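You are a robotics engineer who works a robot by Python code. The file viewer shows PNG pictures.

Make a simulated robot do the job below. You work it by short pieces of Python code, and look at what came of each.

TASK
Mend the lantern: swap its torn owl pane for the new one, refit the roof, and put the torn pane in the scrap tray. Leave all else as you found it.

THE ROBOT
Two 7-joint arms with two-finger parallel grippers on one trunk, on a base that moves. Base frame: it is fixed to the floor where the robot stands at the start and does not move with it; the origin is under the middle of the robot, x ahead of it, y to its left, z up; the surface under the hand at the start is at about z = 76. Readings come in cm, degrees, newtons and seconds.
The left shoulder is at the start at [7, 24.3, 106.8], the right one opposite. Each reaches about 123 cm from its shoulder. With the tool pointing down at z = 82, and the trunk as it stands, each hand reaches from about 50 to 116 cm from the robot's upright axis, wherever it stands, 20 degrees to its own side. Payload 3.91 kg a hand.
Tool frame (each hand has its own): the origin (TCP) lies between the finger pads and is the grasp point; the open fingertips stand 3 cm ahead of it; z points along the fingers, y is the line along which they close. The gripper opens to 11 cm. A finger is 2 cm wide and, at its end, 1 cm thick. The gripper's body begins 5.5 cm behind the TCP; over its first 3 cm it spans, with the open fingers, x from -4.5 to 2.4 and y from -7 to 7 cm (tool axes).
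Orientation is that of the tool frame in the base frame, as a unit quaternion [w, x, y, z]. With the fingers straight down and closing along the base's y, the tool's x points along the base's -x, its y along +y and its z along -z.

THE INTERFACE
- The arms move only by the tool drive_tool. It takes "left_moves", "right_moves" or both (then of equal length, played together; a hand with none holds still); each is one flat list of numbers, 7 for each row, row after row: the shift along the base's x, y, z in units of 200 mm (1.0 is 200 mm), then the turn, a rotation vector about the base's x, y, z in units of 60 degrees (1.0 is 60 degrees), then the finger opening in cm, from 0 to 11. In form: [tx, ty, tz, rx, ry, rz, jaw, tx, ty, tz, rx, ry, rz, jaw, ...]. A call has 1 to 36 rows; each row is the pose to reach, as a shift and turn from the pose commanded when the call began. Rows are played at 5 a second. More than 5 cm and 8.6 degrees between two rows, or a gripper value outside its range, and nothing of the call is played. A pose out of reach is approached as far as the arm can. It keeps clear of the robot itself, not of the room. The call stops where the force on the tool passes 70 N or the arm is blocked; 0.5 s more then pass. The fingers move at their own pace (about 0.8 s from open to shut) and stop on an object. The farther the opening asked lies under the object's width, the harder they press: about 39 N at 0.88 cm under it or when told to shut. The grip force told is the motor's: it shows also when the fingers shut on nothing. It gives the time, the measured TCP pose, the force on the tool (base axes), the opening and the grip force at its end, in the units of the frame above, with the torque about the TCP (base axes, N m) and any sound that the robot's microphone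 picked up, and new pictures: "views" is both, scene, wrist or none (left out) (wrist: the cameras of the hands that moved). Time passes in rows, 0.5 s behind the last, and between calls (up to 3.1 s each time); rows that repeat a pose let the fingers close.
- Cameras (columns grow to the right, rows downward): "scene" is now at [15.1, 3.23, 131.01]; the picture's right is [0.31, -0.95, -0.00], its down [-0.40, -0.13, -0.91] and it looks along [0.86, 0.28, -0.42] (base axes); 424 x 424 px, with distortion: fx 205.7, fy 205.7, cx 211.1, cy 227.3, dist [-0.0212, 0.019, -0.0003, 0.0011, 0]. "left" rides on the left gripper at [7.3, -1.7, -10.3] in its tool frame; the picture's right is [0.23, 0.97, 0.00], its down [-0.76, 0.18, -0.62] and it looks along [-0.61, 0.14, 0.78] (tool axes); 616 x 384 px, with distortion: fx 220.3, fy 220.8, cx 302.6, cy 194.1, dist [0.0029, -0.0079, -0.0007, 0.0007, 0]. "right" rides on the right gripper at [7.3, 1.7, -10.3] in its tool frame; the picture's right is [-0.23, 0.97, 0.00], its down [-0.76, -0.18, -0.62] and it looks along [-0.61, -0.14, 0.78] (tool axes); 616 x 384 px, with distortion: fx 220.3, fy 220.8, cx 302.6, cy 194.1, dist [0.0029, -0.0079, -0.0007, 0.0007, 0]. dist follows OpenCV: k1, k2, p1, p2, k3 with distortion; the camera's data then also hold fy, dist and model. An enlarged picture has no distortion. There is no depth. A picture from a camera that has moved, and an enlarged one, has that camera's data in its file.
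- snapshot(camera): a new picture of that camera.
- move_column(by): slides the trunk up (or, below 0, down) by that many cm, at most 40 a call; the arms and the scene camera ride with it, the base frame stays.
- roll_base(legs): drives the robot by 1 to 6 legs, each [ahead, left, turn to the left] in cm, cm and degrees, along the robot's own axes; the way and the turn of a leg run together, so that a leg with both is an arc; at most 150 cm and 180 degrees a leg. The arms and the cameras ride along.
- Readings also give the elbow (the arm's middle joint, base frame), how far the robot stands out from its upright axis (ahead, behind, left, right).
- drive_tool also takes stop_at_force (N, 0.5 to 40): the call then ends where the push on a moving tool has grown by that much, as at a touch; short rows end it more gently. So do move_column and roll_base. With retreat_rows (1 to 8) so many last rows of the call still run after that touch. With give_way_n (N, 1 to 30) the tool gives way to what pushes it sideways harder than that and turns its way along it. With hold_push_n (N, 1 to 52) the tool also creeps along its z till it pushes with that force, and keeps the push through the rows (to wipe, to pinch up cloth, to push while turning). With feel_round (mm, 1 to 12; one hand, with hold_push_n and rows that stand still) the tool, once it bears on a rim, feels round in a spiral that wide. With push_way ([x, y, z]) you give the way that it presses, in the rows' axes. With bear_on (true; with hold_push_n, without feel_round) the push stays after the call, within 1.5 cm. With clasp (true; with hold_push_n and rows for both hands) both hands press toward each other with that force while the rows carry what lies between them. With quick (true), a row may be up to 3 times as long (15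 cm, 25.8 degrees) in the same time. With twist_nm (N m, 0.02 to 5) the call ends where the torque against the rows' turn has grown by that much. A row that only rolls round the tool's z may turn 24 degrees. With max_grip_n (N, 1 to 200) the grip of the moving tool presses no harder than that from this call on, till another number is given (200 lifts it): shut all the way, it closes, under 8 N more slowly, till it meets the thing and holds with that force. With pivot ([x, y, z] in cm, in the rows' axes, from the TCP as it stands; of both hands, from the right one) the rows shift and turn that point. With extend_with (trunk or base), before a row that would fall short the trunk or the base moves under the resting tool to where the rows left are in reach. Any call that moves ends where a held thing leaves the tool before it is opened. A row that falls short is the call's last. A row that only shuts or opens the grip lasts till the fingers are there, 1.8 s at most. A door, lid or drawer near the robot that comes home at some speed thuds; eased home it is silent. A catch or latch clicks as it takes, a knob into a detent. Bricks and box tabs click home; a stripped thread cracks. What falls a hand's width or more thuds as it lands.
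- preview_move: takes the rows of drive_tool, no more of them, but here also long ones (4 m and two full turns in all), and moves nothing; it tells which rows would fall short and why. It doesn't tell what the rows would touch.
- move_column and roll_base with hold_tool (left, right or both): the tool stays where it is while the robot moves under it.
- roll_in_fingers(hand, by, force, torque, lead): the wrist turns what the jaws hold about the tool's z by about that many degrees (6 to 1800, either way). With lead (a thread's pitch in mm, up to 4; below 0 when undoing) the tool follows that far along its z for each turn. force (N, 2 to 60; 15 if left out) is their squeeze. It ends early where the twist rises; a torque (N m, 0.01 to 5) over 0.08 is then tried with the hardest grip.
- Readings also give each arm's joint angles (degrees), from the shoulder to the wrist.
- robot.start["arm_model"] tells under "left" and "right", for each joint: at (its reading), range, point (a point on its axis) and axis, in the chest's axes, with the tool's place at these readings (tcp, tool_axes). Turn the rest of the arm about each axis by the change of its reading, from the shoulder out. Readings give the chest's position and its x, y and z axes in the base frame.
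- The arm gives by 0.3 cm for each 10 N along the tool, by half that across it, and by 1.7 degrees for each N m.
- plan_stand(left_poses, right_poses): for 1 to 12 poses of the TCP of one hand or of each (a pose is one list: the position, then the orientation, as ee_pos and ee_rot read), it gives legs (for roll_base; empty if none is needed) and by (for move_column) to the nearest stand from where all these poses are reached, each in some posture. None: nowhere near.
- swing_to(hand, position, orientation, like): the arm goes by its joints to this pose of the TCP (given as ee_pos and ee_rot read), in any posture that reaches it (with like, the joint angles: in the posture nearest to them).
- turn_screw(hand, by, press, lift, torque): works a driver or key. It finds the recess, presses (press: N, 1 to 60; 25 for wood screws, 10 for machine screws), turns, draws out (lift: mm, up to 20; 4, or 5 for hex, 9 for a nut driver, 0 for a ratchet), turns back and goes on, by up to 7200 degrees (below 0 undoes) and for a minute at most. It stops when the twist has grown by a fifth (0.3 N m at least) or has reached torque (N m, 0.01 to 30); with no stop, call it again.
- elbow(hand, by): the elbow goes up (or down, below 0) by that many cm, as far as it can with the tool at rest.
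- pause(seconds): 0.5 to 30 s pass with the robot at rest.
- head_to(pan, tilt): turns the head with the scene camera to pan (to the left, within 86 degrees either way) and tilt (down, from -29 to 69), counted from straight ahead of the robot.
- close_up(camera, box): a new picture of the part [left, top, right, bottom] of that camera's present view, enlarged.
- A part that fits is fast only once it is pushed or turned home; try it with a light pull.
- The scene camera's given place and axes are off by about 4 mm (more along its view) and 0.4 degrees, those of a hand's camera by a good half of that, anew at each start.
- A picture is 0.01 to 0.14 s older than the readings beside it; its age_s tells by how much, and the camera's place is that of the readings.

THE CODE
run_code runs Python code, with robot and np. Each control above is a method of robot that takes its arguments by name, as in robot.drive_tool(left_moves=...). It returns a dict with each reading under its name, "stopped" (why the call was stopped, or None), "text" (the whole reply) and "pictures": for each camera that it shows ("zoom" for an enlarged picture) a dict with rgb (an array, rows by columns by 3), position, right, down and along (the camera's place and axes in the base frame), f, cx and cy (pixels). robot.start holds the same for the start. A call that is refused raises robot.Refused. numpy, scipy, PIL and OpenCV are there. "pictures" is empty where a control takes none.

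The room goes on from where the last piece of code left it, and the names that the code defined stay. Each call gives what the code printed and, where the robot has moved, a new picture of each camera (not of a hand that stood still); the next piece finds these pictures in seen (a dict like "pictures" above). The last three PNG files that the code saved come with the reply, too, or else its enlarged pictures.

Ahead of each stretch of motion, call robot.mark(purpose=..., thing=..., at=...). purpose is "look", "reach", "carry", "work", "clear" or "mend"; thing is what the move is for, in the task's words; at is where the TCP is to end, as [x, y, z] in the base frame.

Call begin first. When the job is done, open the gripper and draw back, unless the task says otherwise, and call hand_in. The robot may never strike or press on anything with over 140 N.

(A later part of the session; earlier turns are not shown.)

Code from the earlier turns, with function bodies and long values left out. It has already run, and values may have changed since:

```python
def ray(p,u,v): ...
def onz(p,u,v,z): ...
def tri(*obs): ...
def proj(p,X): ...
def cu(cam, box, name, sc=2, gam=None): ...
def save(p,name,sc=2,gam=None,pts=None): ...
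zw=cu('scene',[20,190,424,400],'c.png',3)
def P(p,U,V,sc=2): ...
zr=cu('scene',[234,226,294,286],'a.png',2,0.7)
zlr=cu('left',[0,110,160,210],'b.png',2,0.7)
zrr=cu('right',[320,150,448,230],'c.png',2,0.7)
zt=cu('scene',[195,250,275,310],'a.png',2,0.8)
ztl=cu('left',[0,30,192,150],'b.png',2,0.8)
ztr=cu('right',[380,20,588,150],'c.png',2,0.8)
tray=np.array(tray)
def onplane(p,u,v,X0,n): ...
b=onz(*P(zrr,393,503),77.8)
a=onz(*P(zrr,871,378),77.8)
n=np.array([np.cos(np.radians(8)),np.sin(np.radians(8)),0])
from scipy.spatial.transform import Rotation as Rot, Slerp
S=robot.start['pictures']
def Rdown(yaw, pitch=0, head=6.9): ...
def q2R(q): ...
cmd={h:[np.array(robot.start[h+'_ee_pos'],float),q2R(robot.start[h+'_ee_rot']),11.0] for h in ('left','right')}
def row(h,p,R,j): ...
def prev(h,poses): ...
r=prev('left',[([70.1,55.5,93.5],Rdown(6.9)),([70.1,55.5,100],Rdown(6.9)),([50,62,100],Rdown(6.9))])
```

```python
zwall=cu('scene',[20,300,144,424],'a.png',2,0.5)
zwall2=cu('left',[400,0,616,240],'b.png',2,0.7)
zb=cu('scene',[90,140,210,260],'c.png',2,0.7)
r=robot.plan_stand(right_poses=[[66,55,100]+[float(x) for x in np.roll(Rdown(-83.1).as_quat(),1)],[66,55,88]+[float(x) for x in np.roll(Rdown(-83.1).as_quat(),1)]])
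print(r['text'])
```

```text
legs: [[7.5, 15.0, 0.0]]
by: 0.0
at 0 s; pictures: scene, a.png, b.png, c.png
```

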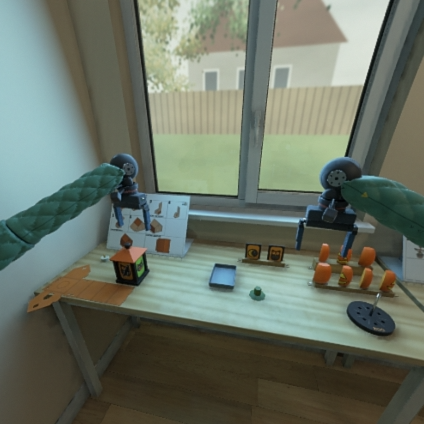

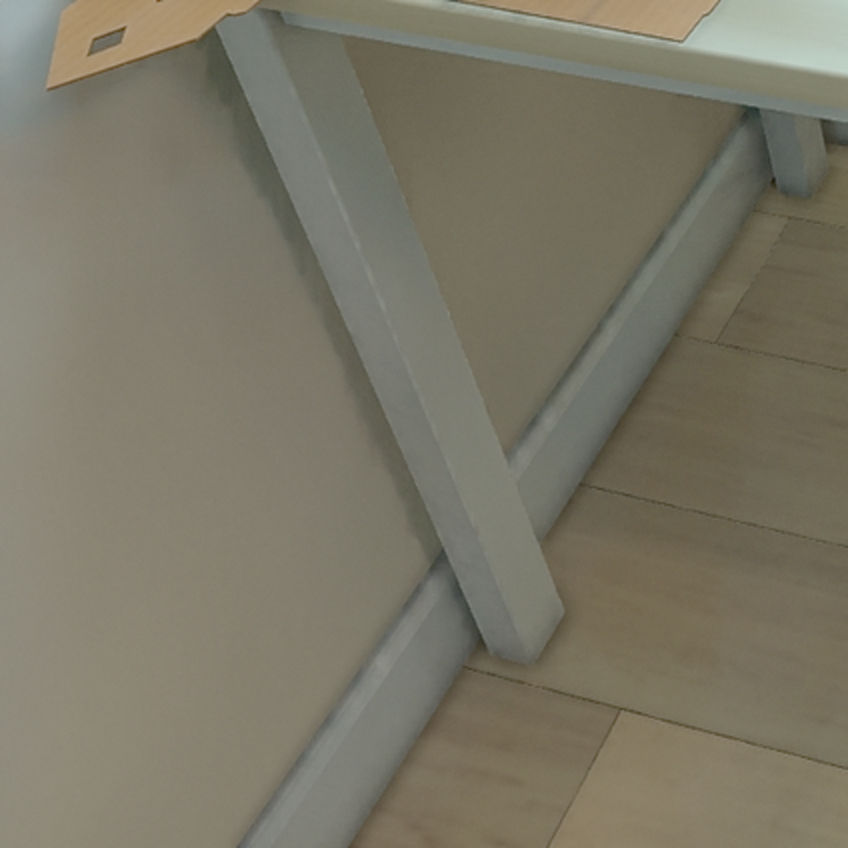

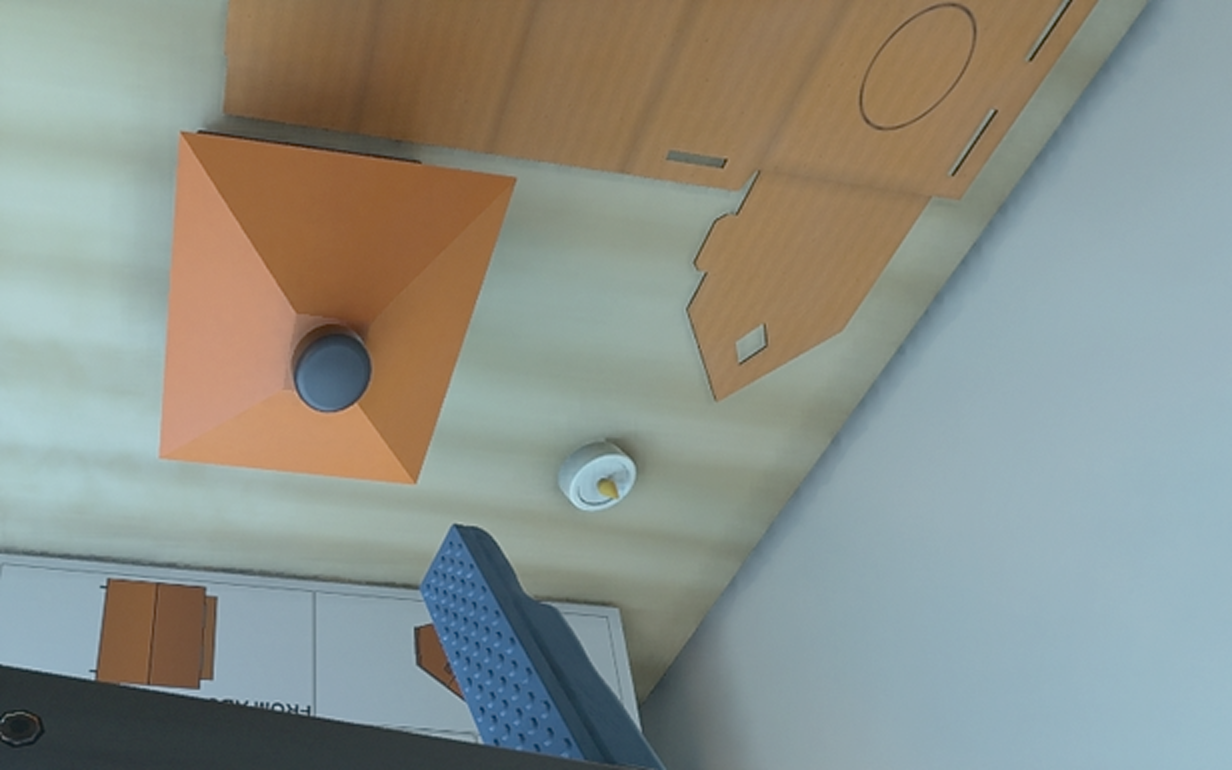

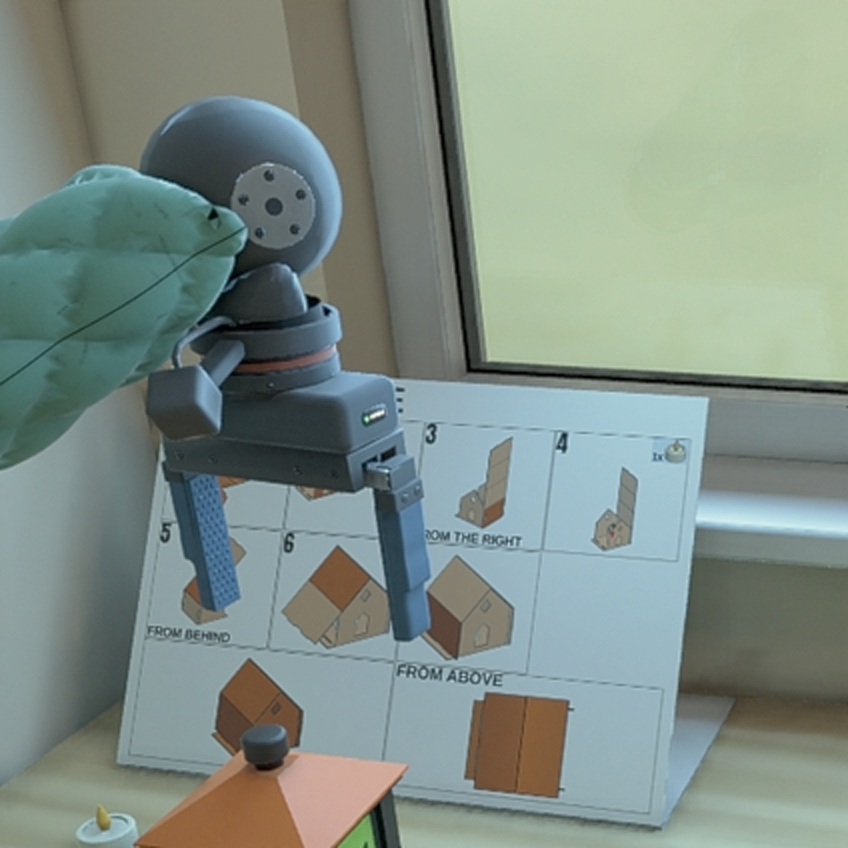

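```python
print([onz(*P(zwall,*uv),0) for uv in [(352,845),(465,667),(581,484),(677,336),(755,210)]])
from scipy.optimize import least_squares
AM=robot.start['arm_model']
chest_p=np.array(robot.start['chest position']); chest_A=np.array(robot.start['chest axes']).T
def fk(h,q,cp=None,cA=None):
    cp=chest_p if cp is None else cp; cA=chest_A if cA is None else cA
    m=AM[h]; R=np.eye(3); t=np.zeros(3); pts=[]
    for i in range(7):
        a=np.array(m['axis'][i]); p=np.array(m['point'][i]); pts.append(R@p+t)
        Ri=Rot.from_rotvec(a/np.linalg.norm(a)*np.radians(q[i]-m['at'][i])).as_matrix()
        t=R@(p-Ri@p)+t; R=R@Ri
    tcp=R@np.array(m['tcp'])+t; T=R@np.array(m['tool_axes']).T
    return cA@tcp+cp, cA@T, np.array([cA@p+cp for p in pts])
for h in ('left','right'):
    print(fk(h,AM[h]['at']))
def ik(h,p,R,q0=None,cp=None,w=0.002):
    q0=np.array(AM[h]['at'] if q0 is None else q0,float); rg=np.array(AM[h]['range'])
    q0=np.clip(q0,rg[:,0]+.01,rg[:,1]-.01)
    def f(q):
        t,T,_=fk(h,q,cp)
        return np.r_[t-p,np.degrees((Rot.from_matrix(T)*R.inv()).as_rotvec())*.5,w*(q-q0)]
    s=least_squares(f,q0,bounds=(rg[:,0],rg[:,1]))
    return s.x,np.linalg.norm(s.fun[:6]),fk(h,s.x,cp)[2][3]
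for p,R in [([66,55,100],Rdown(-83.1)),([66,55,88],Rdown(-83.1)),([77,19.5,84],Rdown(-83.1,55)),([98.3,.4,87],Rdown(-83.1))]: print('R',p,ik('right',p,R))
for p,R in [([70.1,55.5,93.5],Rdown(6.9)),([70.1,55.5,98],Rdown(6.9)),([70,75,100],Rdown(6.9)),([72,38,83],Rdown(6.9)),([66,55,100],Rdown(-83.1)),([66,55,88],Rdown(-83.1)),([66,55,88],Rdown(96.9)),([77,19.5,84],Rdown(96.9,55)),([98.3,.4,87],Rdown(96.9))]: print('L',p,ik('left',p,R))
```

```text
[array([41.89, 85.17,  0.  ]), array([53.02, 86.52,  0.  ]), array([66.99, 88.23,  0.  ]), array([80.89, 89.72,  0.  ]), array([94.98, 91.62,  0.  ])]
(array([ 70.98,  52.06, 102.53]), array([[-1.  , -0.  ,  0.01],
       [-0.  ,  1.  ,  0.  ],
       [-0.01,  0.  , -1.  ]]), array([[  6.96,  15.56, 106.85],
       [  6.96,  24.23, 106.85],
       [ 13.05,  39.06, 104.39],
       [ 30.49,  72.61, 100.2 ],
       [ 44.79,  68.13, 106.87],
       [ 70.84,  52.04, 121.53],
       [ 70.87,  52.04, 116.03]]))
(array([ 72.12, -11.31, 103.4 ]), array([[-1.  , -0.  ,  0.01],
       [-0.  ,  1.  ,  0.  ],
       [-0.01,  0.  , -1.  ]]), array([[  6.96, -15.61, 106.84],
       [  6.96, -24.27, 106.84],
       [ 20.07, -33.62, 104.91],
       [ 52.81, -52.76, 101.86],
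       [ 61.31, -40.37, 108.43],
       [ 71.96, -11.33, 122.4 ],
       [ 72.01, -11.32, 116.9 ]]))
R [66, 55, 100] (array([101.63, -23.  , -89.99,  58.95, -78.89,  86.16, -14.79]), np.float64(4.9621824207021445), array([ 54.3 ,   0.28, 116.58]))
R [66, 55, 88] (array([ 90.08, -23.  , -89.99,  60.19, -90.32,  84.79, -13.7 ]), np.float64(4.754340072245262), array([ 55.29,   0.28, 106.9 ]))
R [77, 19.5, 84] (array([  68.02,   11.69,  -79.84,  104.18, -164.  ,   89.26,  -12.95]), np.float64(0.0019105462116136805), array([ 57.  , -31.64,  87.35]))
R [98.3, 0.4, 87] (array([  79.19,   10.69,  -68.27,   57.93, -109.74,  100.54,  -53.54]), np.float64(0.00064566983989277), array([ 60.05, -30.91,  98.11]))
L [70.1, 55.5, 93.5] (array([  60.4 ,   70.98,  -47.26,  102.9 ,   83.92, -106.08,   34.45]), np.float64(0.00014035407936763863), array([25.77, 74.46, 99.05]))
L [70.1, 55.5, 98] (array([  63.75,   70.03,  -45.98,  102.15,   85.14, -110.42,   34.76]), np.float64(8.171145255432017e-05), array([26.92, 74.14, 99.88]))
L [70, 75, 100] (array([  65.81,   75.51,  -45.93,   84.79,   81.82, -109.8 ,   12.46]), np.float64(0.0002491288125358496), array([ 22.72,  75.92, 102.59]))
L [72, 38, 83] (array([  56.  ,   58.26,  -51.66,  108.8 ,   76.16, -103.21,   49.96]), np.float64(0.00025316964606248934), array([33.89, 68.69, 91.46]))
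L [66, 55, 100] (array([  63.94,   73.96,  -45.37,  107.33,   88.94, -110.6 ,  -52.67]), np.float64(0.0008035873979887162), array([ 23.82,  75.47, 101.5 ]))
L [66, 55, 88] (array([ 56.47,  76.47, -51.08, 108.92,  84.9 , -98.16, -53.6 ]), np.float64(0.0008593654928713081), array([ 21.14,  76.13, 100.24]))
L [66, 55, 88] (array([ 54.03,  76.  , -48.12, 108.93,  84.37, -98.96, 126.32]), np.float64(0.0009401015210294446), array([21.18, 76.03, 99.58]))
L [77, 19.5, 84] (array([ 29.75,  27.94, -29.41, 123.  ,   4.89, -90.74, 132.34]), np.float64(0.0014483604230279216), array([33.9 , 47.95, 66.23]))
L [98.3, 0.4, 87] (array([  72.86,    8.03,  -53.91,   58.47,   56.57, -107.39,  136.56]), np.float64(0.000999569092613206), array([59.18, 28.81, 93.03]))
at 0 s; pictures: none, as the robot has not moved
```

```python
def ikb(h,p,R,base,q0=None):
    Rb=Rot.from_euler('z',base[2],degrees=True); t=np.array([base[0],base[1],0])
    q,e,el=ik(h,Rb.inv().apply(np.array(p)-t),Rb.inv()*R,q0)
    el=Rb.apply(el)+t
    return q,round(e,2),el,round(82.1+.121*el[0]-el[1]-9.6,1)
for base in [(2.6,-11.6,25),(4,-14,28),(6,-15,25)]:
    print(base)
    for p,R in [([66,55,102],Rdown(-83.1)),([66,55,88],Rdown(-83.1)),([77,19.5,84],Rdown(-83.1,55)),([77,19.5,84],Rdown(-83.1,45)),([98.3,.4,87],Rdown(-83.1))]: print(' R',p,ikb('right',p,R,base))
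    for p,R in [([72,52.4,101.7],Rdown(0)),([70.1,55.5,93.5],Rdown(6.9)),([66,77,98],Rdown(6.9)),([52,70,98],Rdown(6.9))]: print(' L',p,ikb('left',p,R,base))
```

```text
(2.6, -11.6, 25)
 R [66, 55, 102] (array([  89.9 ,  -15.84,  -67.31,   46.02, -106.27,  106.06,  -12.38]), np.float64(0.0), array([ 57.84,   7.3 , 108.19]), np.float64(72.2))
 R [66, 55, 88] (array([  80.01,  -14.47,  -69.37,   49.35, -112.74,  100.64,  -12.  ]), np.float64(0.0), array([58.2 ,  6.17, 99.2 ]), np.float64(73.4))
 R [77, 19.5, 84] (array([  67.25,   27.89,  -76.9 ,  110.68, -164.  ,  100.84,   -3.11]), np.float64(0.0), array([ 70.17, -31.26,  88.48]), np.float64(112.2))
 R [77, 19.5, 84] (array([  56.14,   23.21,  -59.97,  109.02, -163.65,  105.8 ,  -16.01]), np.float64(0.0), array([ 66.22, -28.96,  79.99]), np.float64(109.5))
 R [98.3, 0.4, 87] (array([  71.81,   37.67,  -60.41,   79.01, -108.07,  104.51,  -36.62]), np.float64(0.0), array([ 71.13, -40.07,  94.61]), np.float64(121.2))
 L [72, 52.4, 101.7] (array([  79.58,   36.76,  -56.81,   80.42,   76.16, -114.67,   13.17]), np.float64(0.0), array([ 26.66,  59.31, 100.67]), np.float64(16.4))
 L [70.1, 55.5, 93.5] (array([  73.56,   40.39,  -56.88,   82.44,   73.81, -109.81,   17.46]), np.float64(0.0), array([22.94, 60.67, 96.56]), np.float64(14.6))
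 L [66, 77, 98] (array([  80.54,   44.43,  -57.66,   61.37,   70.94, -108.76,   -6.27]), np.float64(0.0), array([ 20.4 ,  62.73, 102.09]), np.float64(12.2))
 L [52, 70, 98] (array([  69.73,   59.78,  -49.88,   90.56,   79.38, -112.16,    7.04]), np.float64(0.0), array([ 5.51, 66.47, 98.8 ]), np.float64(6.7))
(4, -14, 28)
 R [66, 55, 102] (array([  89.99,  -14.83,  -67.2 ,   45.27, -106.49,  105.98,  -11.14]), np.float64(0.0), array([ 58.88,   7.11, 108.28]), np.float64(72.5))
 R [66, 55, 88] (array([  80.19,  -13.45,  -69.1 ,   48.65, -112.81,  100.5 ,  -10.7 ]), np.float64(0.0), array([59.31,  5.99, 99.32]), np.float64(73.7))
 R [77, 19.5, 84] (array([  67.18,   28.62,  -76.84,  111.2 , -164.  ,  103.09,   -1.46]), np.float64(0.0), array([ 72.55, -30.79,  88.54]), np.float64(112.1))
 R [77, 19.5, 84] (array([  55.96,   24.01,  -59.76,  109.64, -163.96,  107.7 ,  -14.14]), np.float64(0.0), array([ 68.52, -28.79,  80.01]), np.float64(109.6))
 R [98.3, 0.4, 87] (array([  70.67,   40.35,  -59.53,   82.05, -107.48,  104.84,  -33.43]), np.float64(0.0), array([ 73.45, -41.45,  94.3 ]), np.float64(122.8))
 L [72, 52.4, 101.7] (array([  80.42,   34.58,  -57.7 ,   78.2 ,   75.69, -114.18,   10.29]), np.float64(0.0), array([ 26.19,  57.07, 101.09]), np.float64(18.6))
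 L [70.1, 55.5, 93.5] (array([  74.58,   38.08,  -57.84,   80.06,   73.32, -109.42,   14.58]), np.float64(0.0), array([22.62, 58.31, 96.91]), np.float64(16.9))
 L [66, 77, 98] (array([  82.22,   40.86,  -59.11,   56.89,   70.22, -107.84,   -9.81]), np.float64(0.0), array([ 21.13,  59.88, 102.91]), np.float64(15.2))
 L [52, 70, 98] (array([  71.46,   56.78,  -51.25,   87.4 ,   78.06, -112.2 ,    3.74]), np.float64(0.0), array([ 5.77, 63.82, 98.85]), np.float64(9.4))
(6, -15, 25)
 R [66, 55, 102] (array([  91.23,  -20.66,  -68.08,   40.77, -105.86,  104.73,  -12.32]), np.float64(0.0), array([ 57.86,   7.02, 109.29]), np.float64(72.5))
 R [66, 55, 88] (array([  81.08,  -19.15,  -70.41,   44.51, -112.21,   99.29,  -11.54]), np.float64(0.0), array([ 58.56,   5.95, 100.33]), np.float64(73.6))
 R [77, 19.5, 84] (array([  68.26,   23.66,  -78.8 ,  110.  , -164.  ,  103.96,   -0.73]), np.float64(0.0), array([ 73.5 , -30.57,  88.63]), np.float64(112.0))
 R [77, 19.5, 84] (array([  57.59,   19.69,  -62.91,  108.48, -164.  ,  108.27,  -12.95]), np.float64(0.0), array([ 69.58, -28.8 ,  80.38]), np.float64(109.7))
 R [98.3, 0.4, 87] (array([  71.01,   35.92,  -60.1 ,   82.37, -108.25,  105.56,  -32.  ]), np.float64(0.0), array([ 74.57, -41.94,  93.73]), np.float64(123.5))
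 L [72, 52.4, 101.7] (array([  78.54,   40.86,  -55.68,   82.73,   76.9 , -115.  ,   11.32]), np.float64(0.0), array([ 26.59,  57.81, 100.37]), np.float64(17.9))
 L [70.1, 55.5, 93.5] (array([  72.38,   44.41,  -55.68,   84.36,   74.53, -109.84,   15.34]), np.float64(0.0), array([22.8 , 58.9 , 96.49]), np.float64(16.4))
 L [66, 77, 98] (array([  80.07,   47.39,  -57.03,   61.39,   71.01, -108.73,   -9.21]), np.float64(0.0), array([ 21.19,  60.4 , 102.12]), np.float64(14.7))
 L [52, 70, 98] (array([  68.63,   63.28,  -48.97,   90.07,   79.89, -111.47,    3.35]), np.float64(0.0), array([ 5.63, 63.47, 99.34]), np.float64(9.7))
at 0 s; pictures: none, as the robot has not moved
```

```python
robot.mark(purpose='reach',thing='lantern roof',at=[70.1,55.5,93.5])
r=robot.roll_base(legs=[[0,-12,25]],hold_tool='left')
print(r['text'])
last=r
```

```text
time: 4.1
left_ee_pos: [72.15, 52.06, 101.7]
left_ee_rot: [-0.003, -0.001, 1.0, 0.0]
left_wrist_force: [-0.7, 0.0, -0.7]
left_ft_torque: [-0.01, -0.01, 0.0]
left_width: 11.0
left_grasp_force: 0.2
left_joint angles: [80.1, 37.6, -56.9, 82.5, 77.2, -115.2, 15.0]
left_elbow: [26.02, 59.55, 100.98]
right_ee_pos: [73.53, 8.89, 102.71]
right_ee_rot: [0.0, -0.215, 0.977, -0.001]
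right_wrist_force: [0.0, -0.4, 0.1]
right_ft_torque: [-0.01, -0.04, -0.01]
right_width: 11.0
right_grasp_force: 0.0
right_joint angles: [81.8, 35.1, -61.8, 106.9, -90.4, 114.3, -110.0]
right_elbow: [72.36, -37.22, 102.04]
trunk travel left (down, up): [-51.3, 42.7]
robot x, y, heading: [2.2, -11.58, 24.7]
stands out: [96.7, 27.0, 64.8, 61.8]
chest position: [3.52, -10.99, 106.56]
chest axes: [[0.9077, 0.4195, -0.011], [-0.4195, 0.9077, -0.0007], [0.0097, 0.0053, 0.9999]]
head pan, tilt: [18.2, 24.4]
at 4 s; pictures: scene, right, left
```

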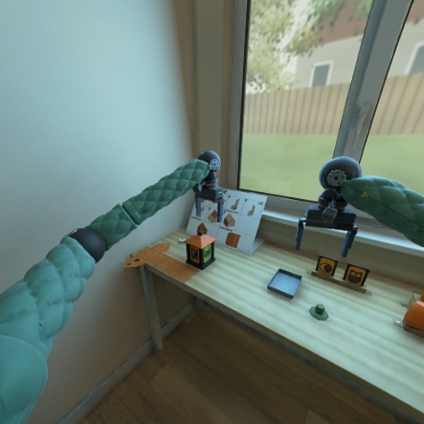

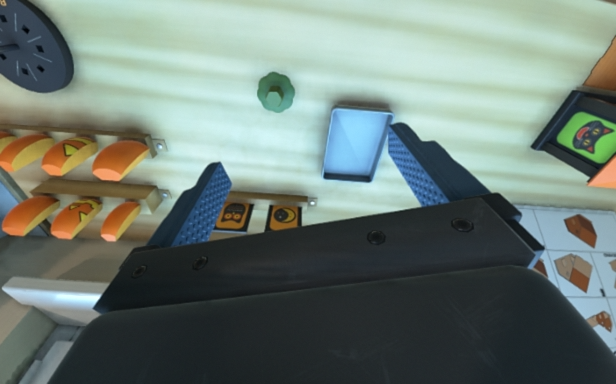

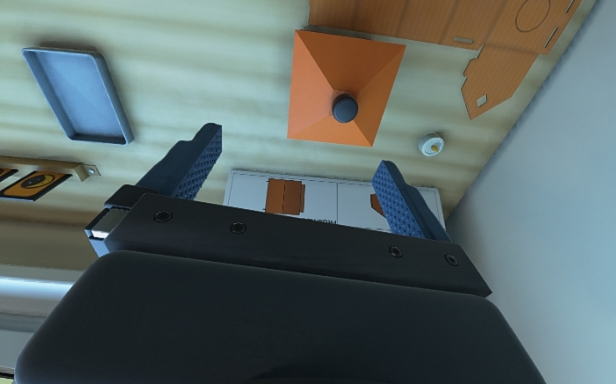

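```python
zl2=cu('left',[250,10,458,160],'a.png',2,0.7)
fl1=cu('left',[160,105,264,170],'b.png',2,0.6)
fl2=cu('left',[340,145,444,210],'c.png',2,0.6)
def pose(h,r=None):
    r=last if r is None else r
    return np.array(r[h+'_ee_pos'],float),q2R(r[h+'_ee_rot'])
def intool(p,h,r=None):
    t,R=pose(h,r); q=dict(p); q['position']=R.inv().apply(np.array(p['position'])-t)
    for k in ('right','down','along'): q[k]=R.inv().apply(p[k])
    return q
tips=[[x,y,z] for x in(-1,1) for y in (-5.5,5.5) for z in (3,0)]
FL1=intool(fl1,'left');FL2=intool(fl2,'left')
np.set_printoptions(precision=3,suppress=True)
print({k:v for k,v in FL1.items() if k!='rgb'})
save(FL1,'b.png',2,.6,tips);save(FL2,'c.png',2,.6,tips)
```

```text
{'position': array([  7.375,  -1.625, -10.216]), 'right': array([ 0.229,  0.973, -0.001]), 'down': array([-0.76 ,  0.178, -0.625]), 'along': array([-0.608,  0.143,  0.781]), 'f': 1300.6, 'cx': 843.5, 'cy': 525.6, 'age_s': 0.075}
at 4 s; pictures: a.png, b.png, c.png
```

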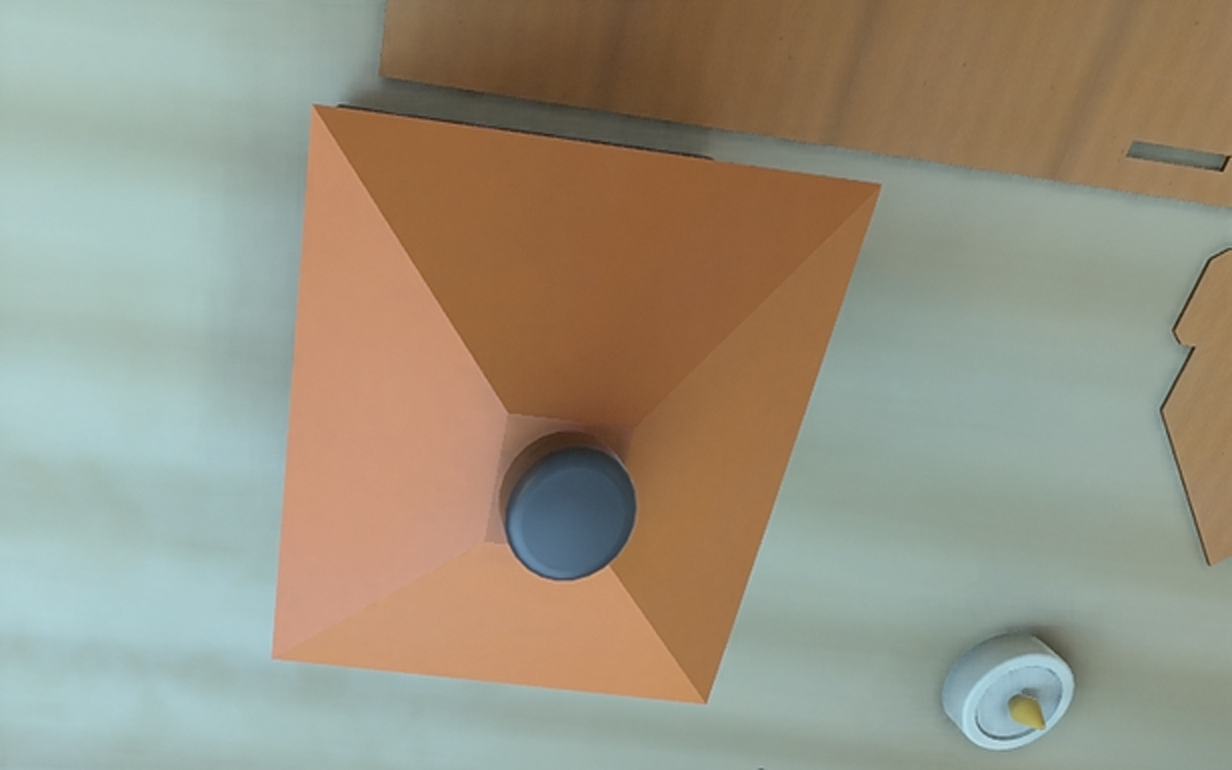

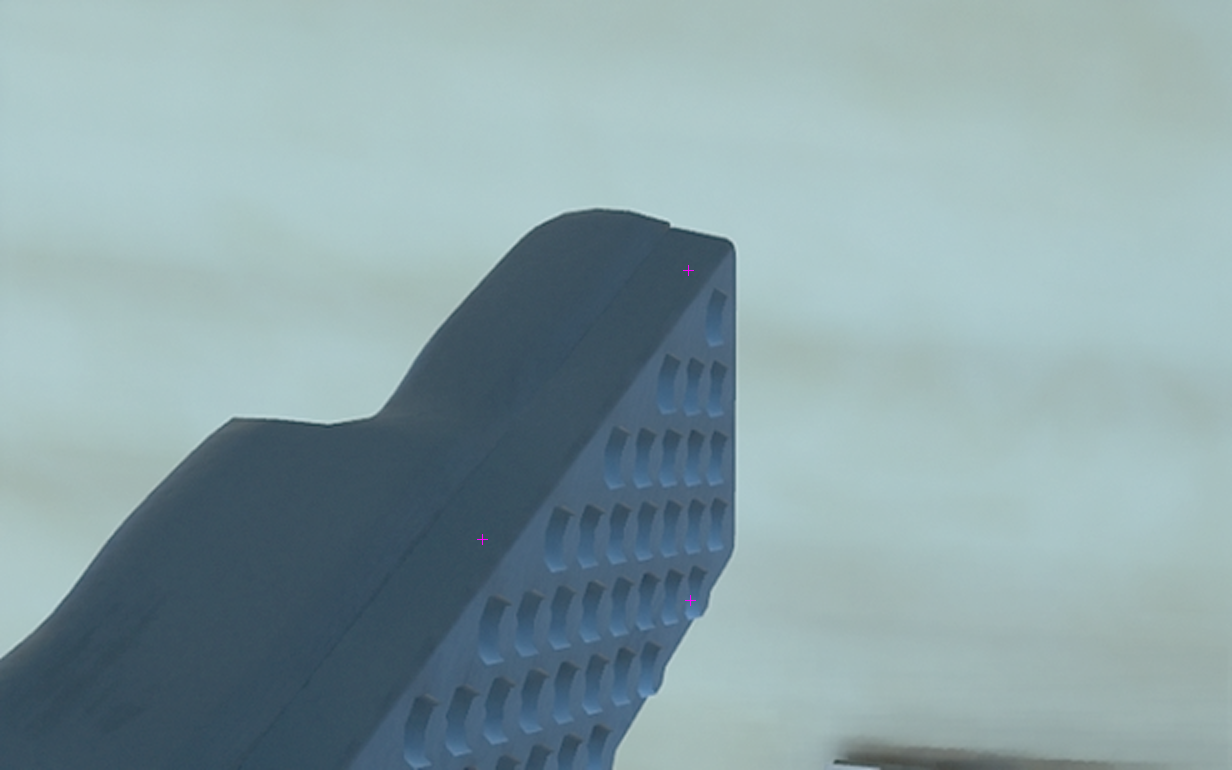

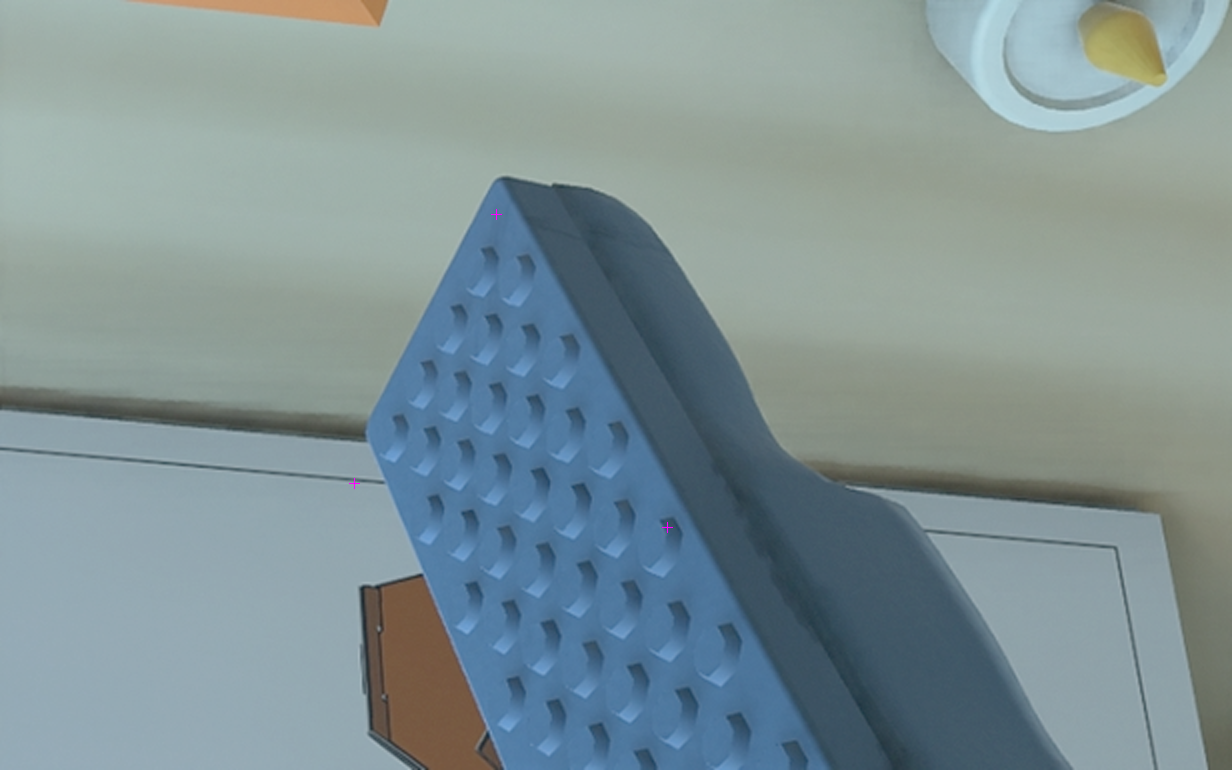

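```python
for z in (2.8,3,3.2):
    c=np.array([onz(*P(FL1,735,239),z),onz(*P(FL1,735,553),z),onz(*P(FL2,500,173),z),onz(*P(FL2,364,432),z)]); print(z,c.tolist(),c.mean(0))
fr1=cu('right',[160,145,264,210],'b.png',2,0.6)
fr2=cu('right',[345,105,449,170],'c.png',2,0.6)
FR1=intool(fr1,'right');FR2=intool(fr2,'right')
print({k:v for k,v in FR1.items() if k!='rgb'})
print({k:v for k,v in intool(S['right'],'right',robot.start).items() if k!='rgb'})
print({k:v for k,v in intool(S['left'],'left',robot.start).items() if k!='rgb'})
zs2=cu('scene',[170,218,230,278],'a.png',2,0.6)
save(FR1,'b.png',2,.6,tips);save(FR2,'c.png',2,.6,tips)
```

```text
2.8 [[1.318269197866397, -5.206224624548956, 2.799999999999999], [-0.5144565702824941, -5.195379918879198, 2.799999999999999], [1.3450101194599524, 5.294181750747582, 2.799999999999999], [-0.5040837996598402, 5.292240913534648, 2.8000000000000007]] [0.411 0.046 2.8  ]
3 [[1.2252075949344992, -5.261248044891398, 3.0], [-0.6356794114269242, -5.250236701994718, 3.0], [1.2523594113144476, 5.400505134385413, 3.0], [-0.6251472552216013, 5.398534474718932, 3.0000000000000018]] [0.304 0.072 3.   ]
3.2 [[1.1321459920026014, -5.316271465233839, 3.200000000000001], [-0.7569022525713542, -5.305093485110239, 3.200000000000001], [1.159708703168941, 5.506828518023243, 3.200000000000001], [-0.7462107107833624, 5.5048280359032145, 3.200000000000001]] [0.197 0.098 3.2  ]
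{'position': array([  7.225,   1.877, -10.211]), 'right': array([-0.227,  0.974,  0.002]), 'down': array([-0.762, -0.177, -0.623]), 'along': array([-0.606, -0.143,  0.783]), 'f': 1301.7, 'cx': 843.7, 'cy': 289.7, 'age_s': 0.07}
{'position': array([  7.451,   1.82 , -10.255]), 'right': array([-0.228,  0.974,  0.001]), 'down': array([-0.76 , -0.177, -0.625]), 'along': array([-0.609, -0.143,  0.78 ]), 'f': 220.3, 'cx': 302.6, 'cy': 194.1, 'fy': 220.8, 'dist': array([ 0.003, -0.008, -0.001,  0.001,  0.   ]), 'model': 'radial', 'age_s': 0.067}
{'position': array([  7.4  ,  -1.67 , -10.212]), 'right': array([ 0.228,  0.974, -0.002]), 'down': array([-0.762,  0.177, -0.623]), 'along': array([-0.607,  0.143,  0.782]), 'f': 220.3, 'cx': 302.6, 'cy': 194.1, 'fy': 220.8, 'dist': array([ 0.003, -0.008, -0.001,  0.001,  0.   ]), 'model': 'radial', 'age_s': 0.072}
at 4 s; pictures: a.png, b.png, c.png
```

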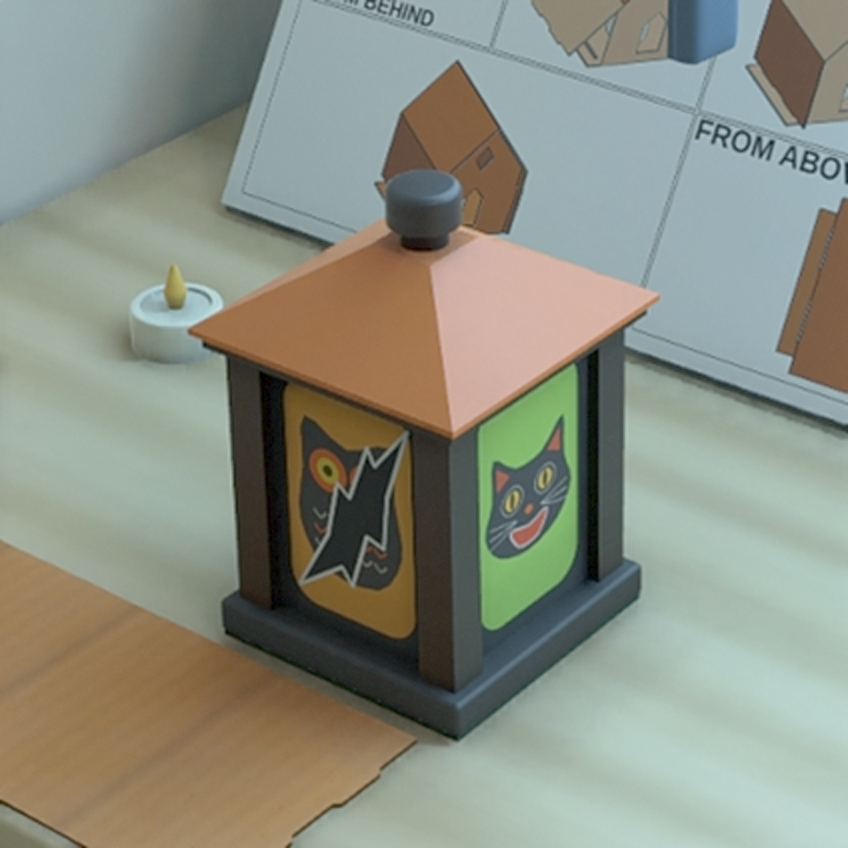

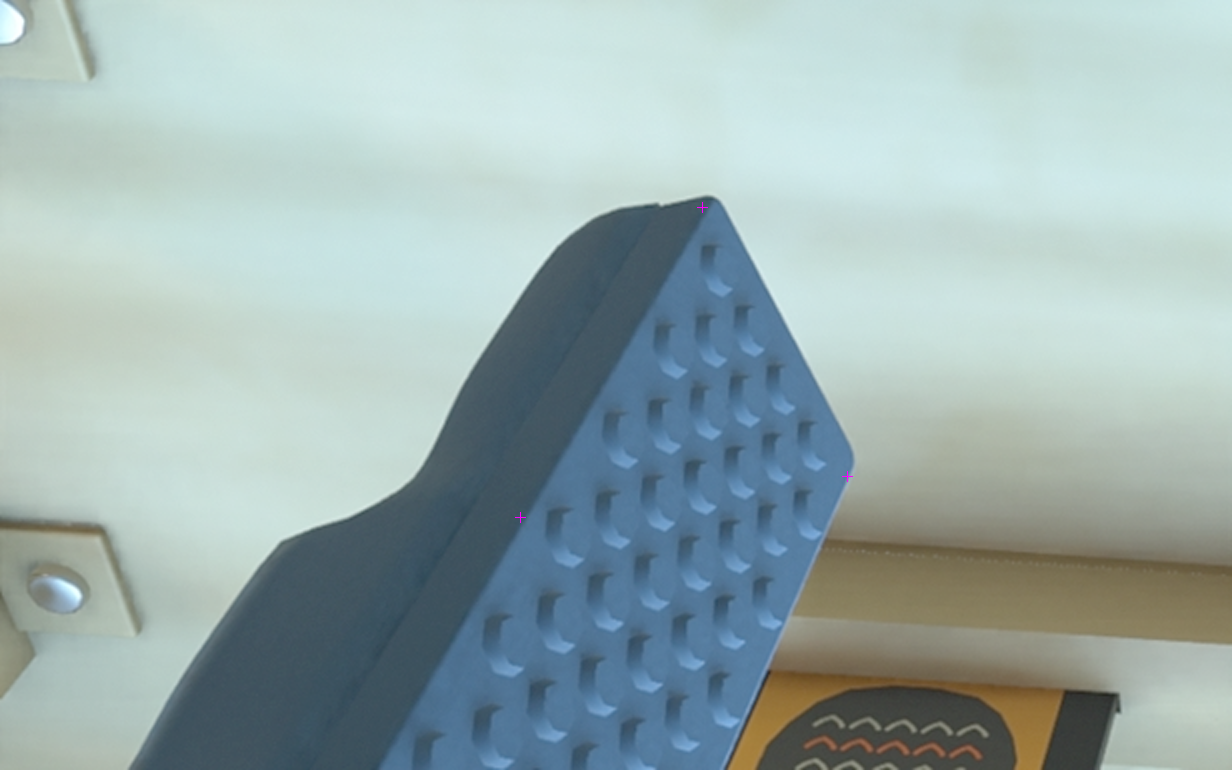

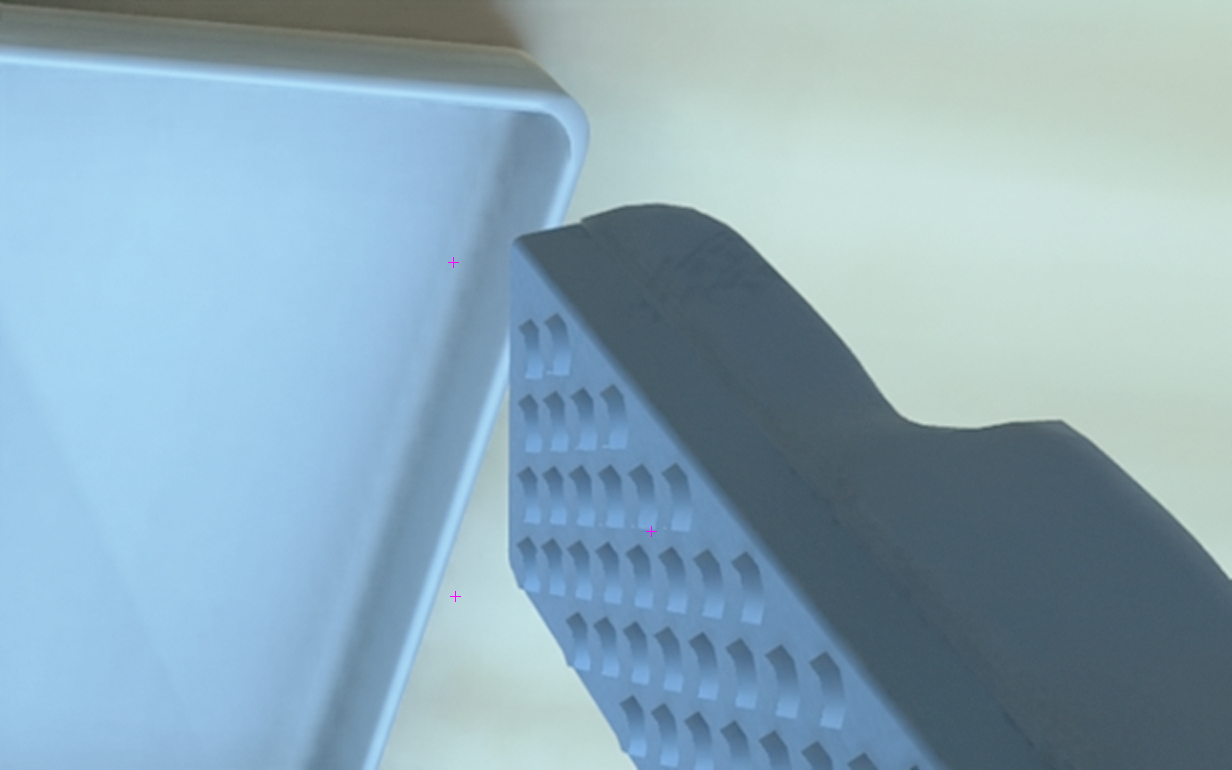

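```python
for z in (2.8,3,3.2):
    c=np.array([onz(*P(FR1,719,194),z),onz(*P(FR1,857,461),z),onz(*P(FR2,511,234),z),onz(*P(FR2,509,566),z)]); print(z,c.round(2).tolist(),c.mean(0))
zr2=cu('scene',[305,238,377,310],'a.png',2,0.7)
zrr2=cu('right',[205,170,325,245],'b.png',2,0.7)
zrl2=cu('right',[500,75,616,195],'c.png',2,0.6)
```

```text
2.8 [[1.15, -5.26, 2.8], [-0.78, -5.28, 2.8], [1.18, 5.73, 2.8], [-0.75, 5.74, 2.8]] [0.2   0.233 2.8  ]
3 [[1.06, -5.37, 3.0], [-0.9, -5.39, 3.0], [1.09, 5.79, 3.0], [-0.87, 5.79, 3.0]] [0.092 0.208 3.   ]
3.2 [[0.96, -5.48, 3.2], [-1.02, -5.5, 3.2], [0.99, 5.85, 3.2], [-1.0, 5.85, 3.2]] [-0.016  0.182  3.2  ]
at 4 s; pictures: a.png, b.png, c.png
```

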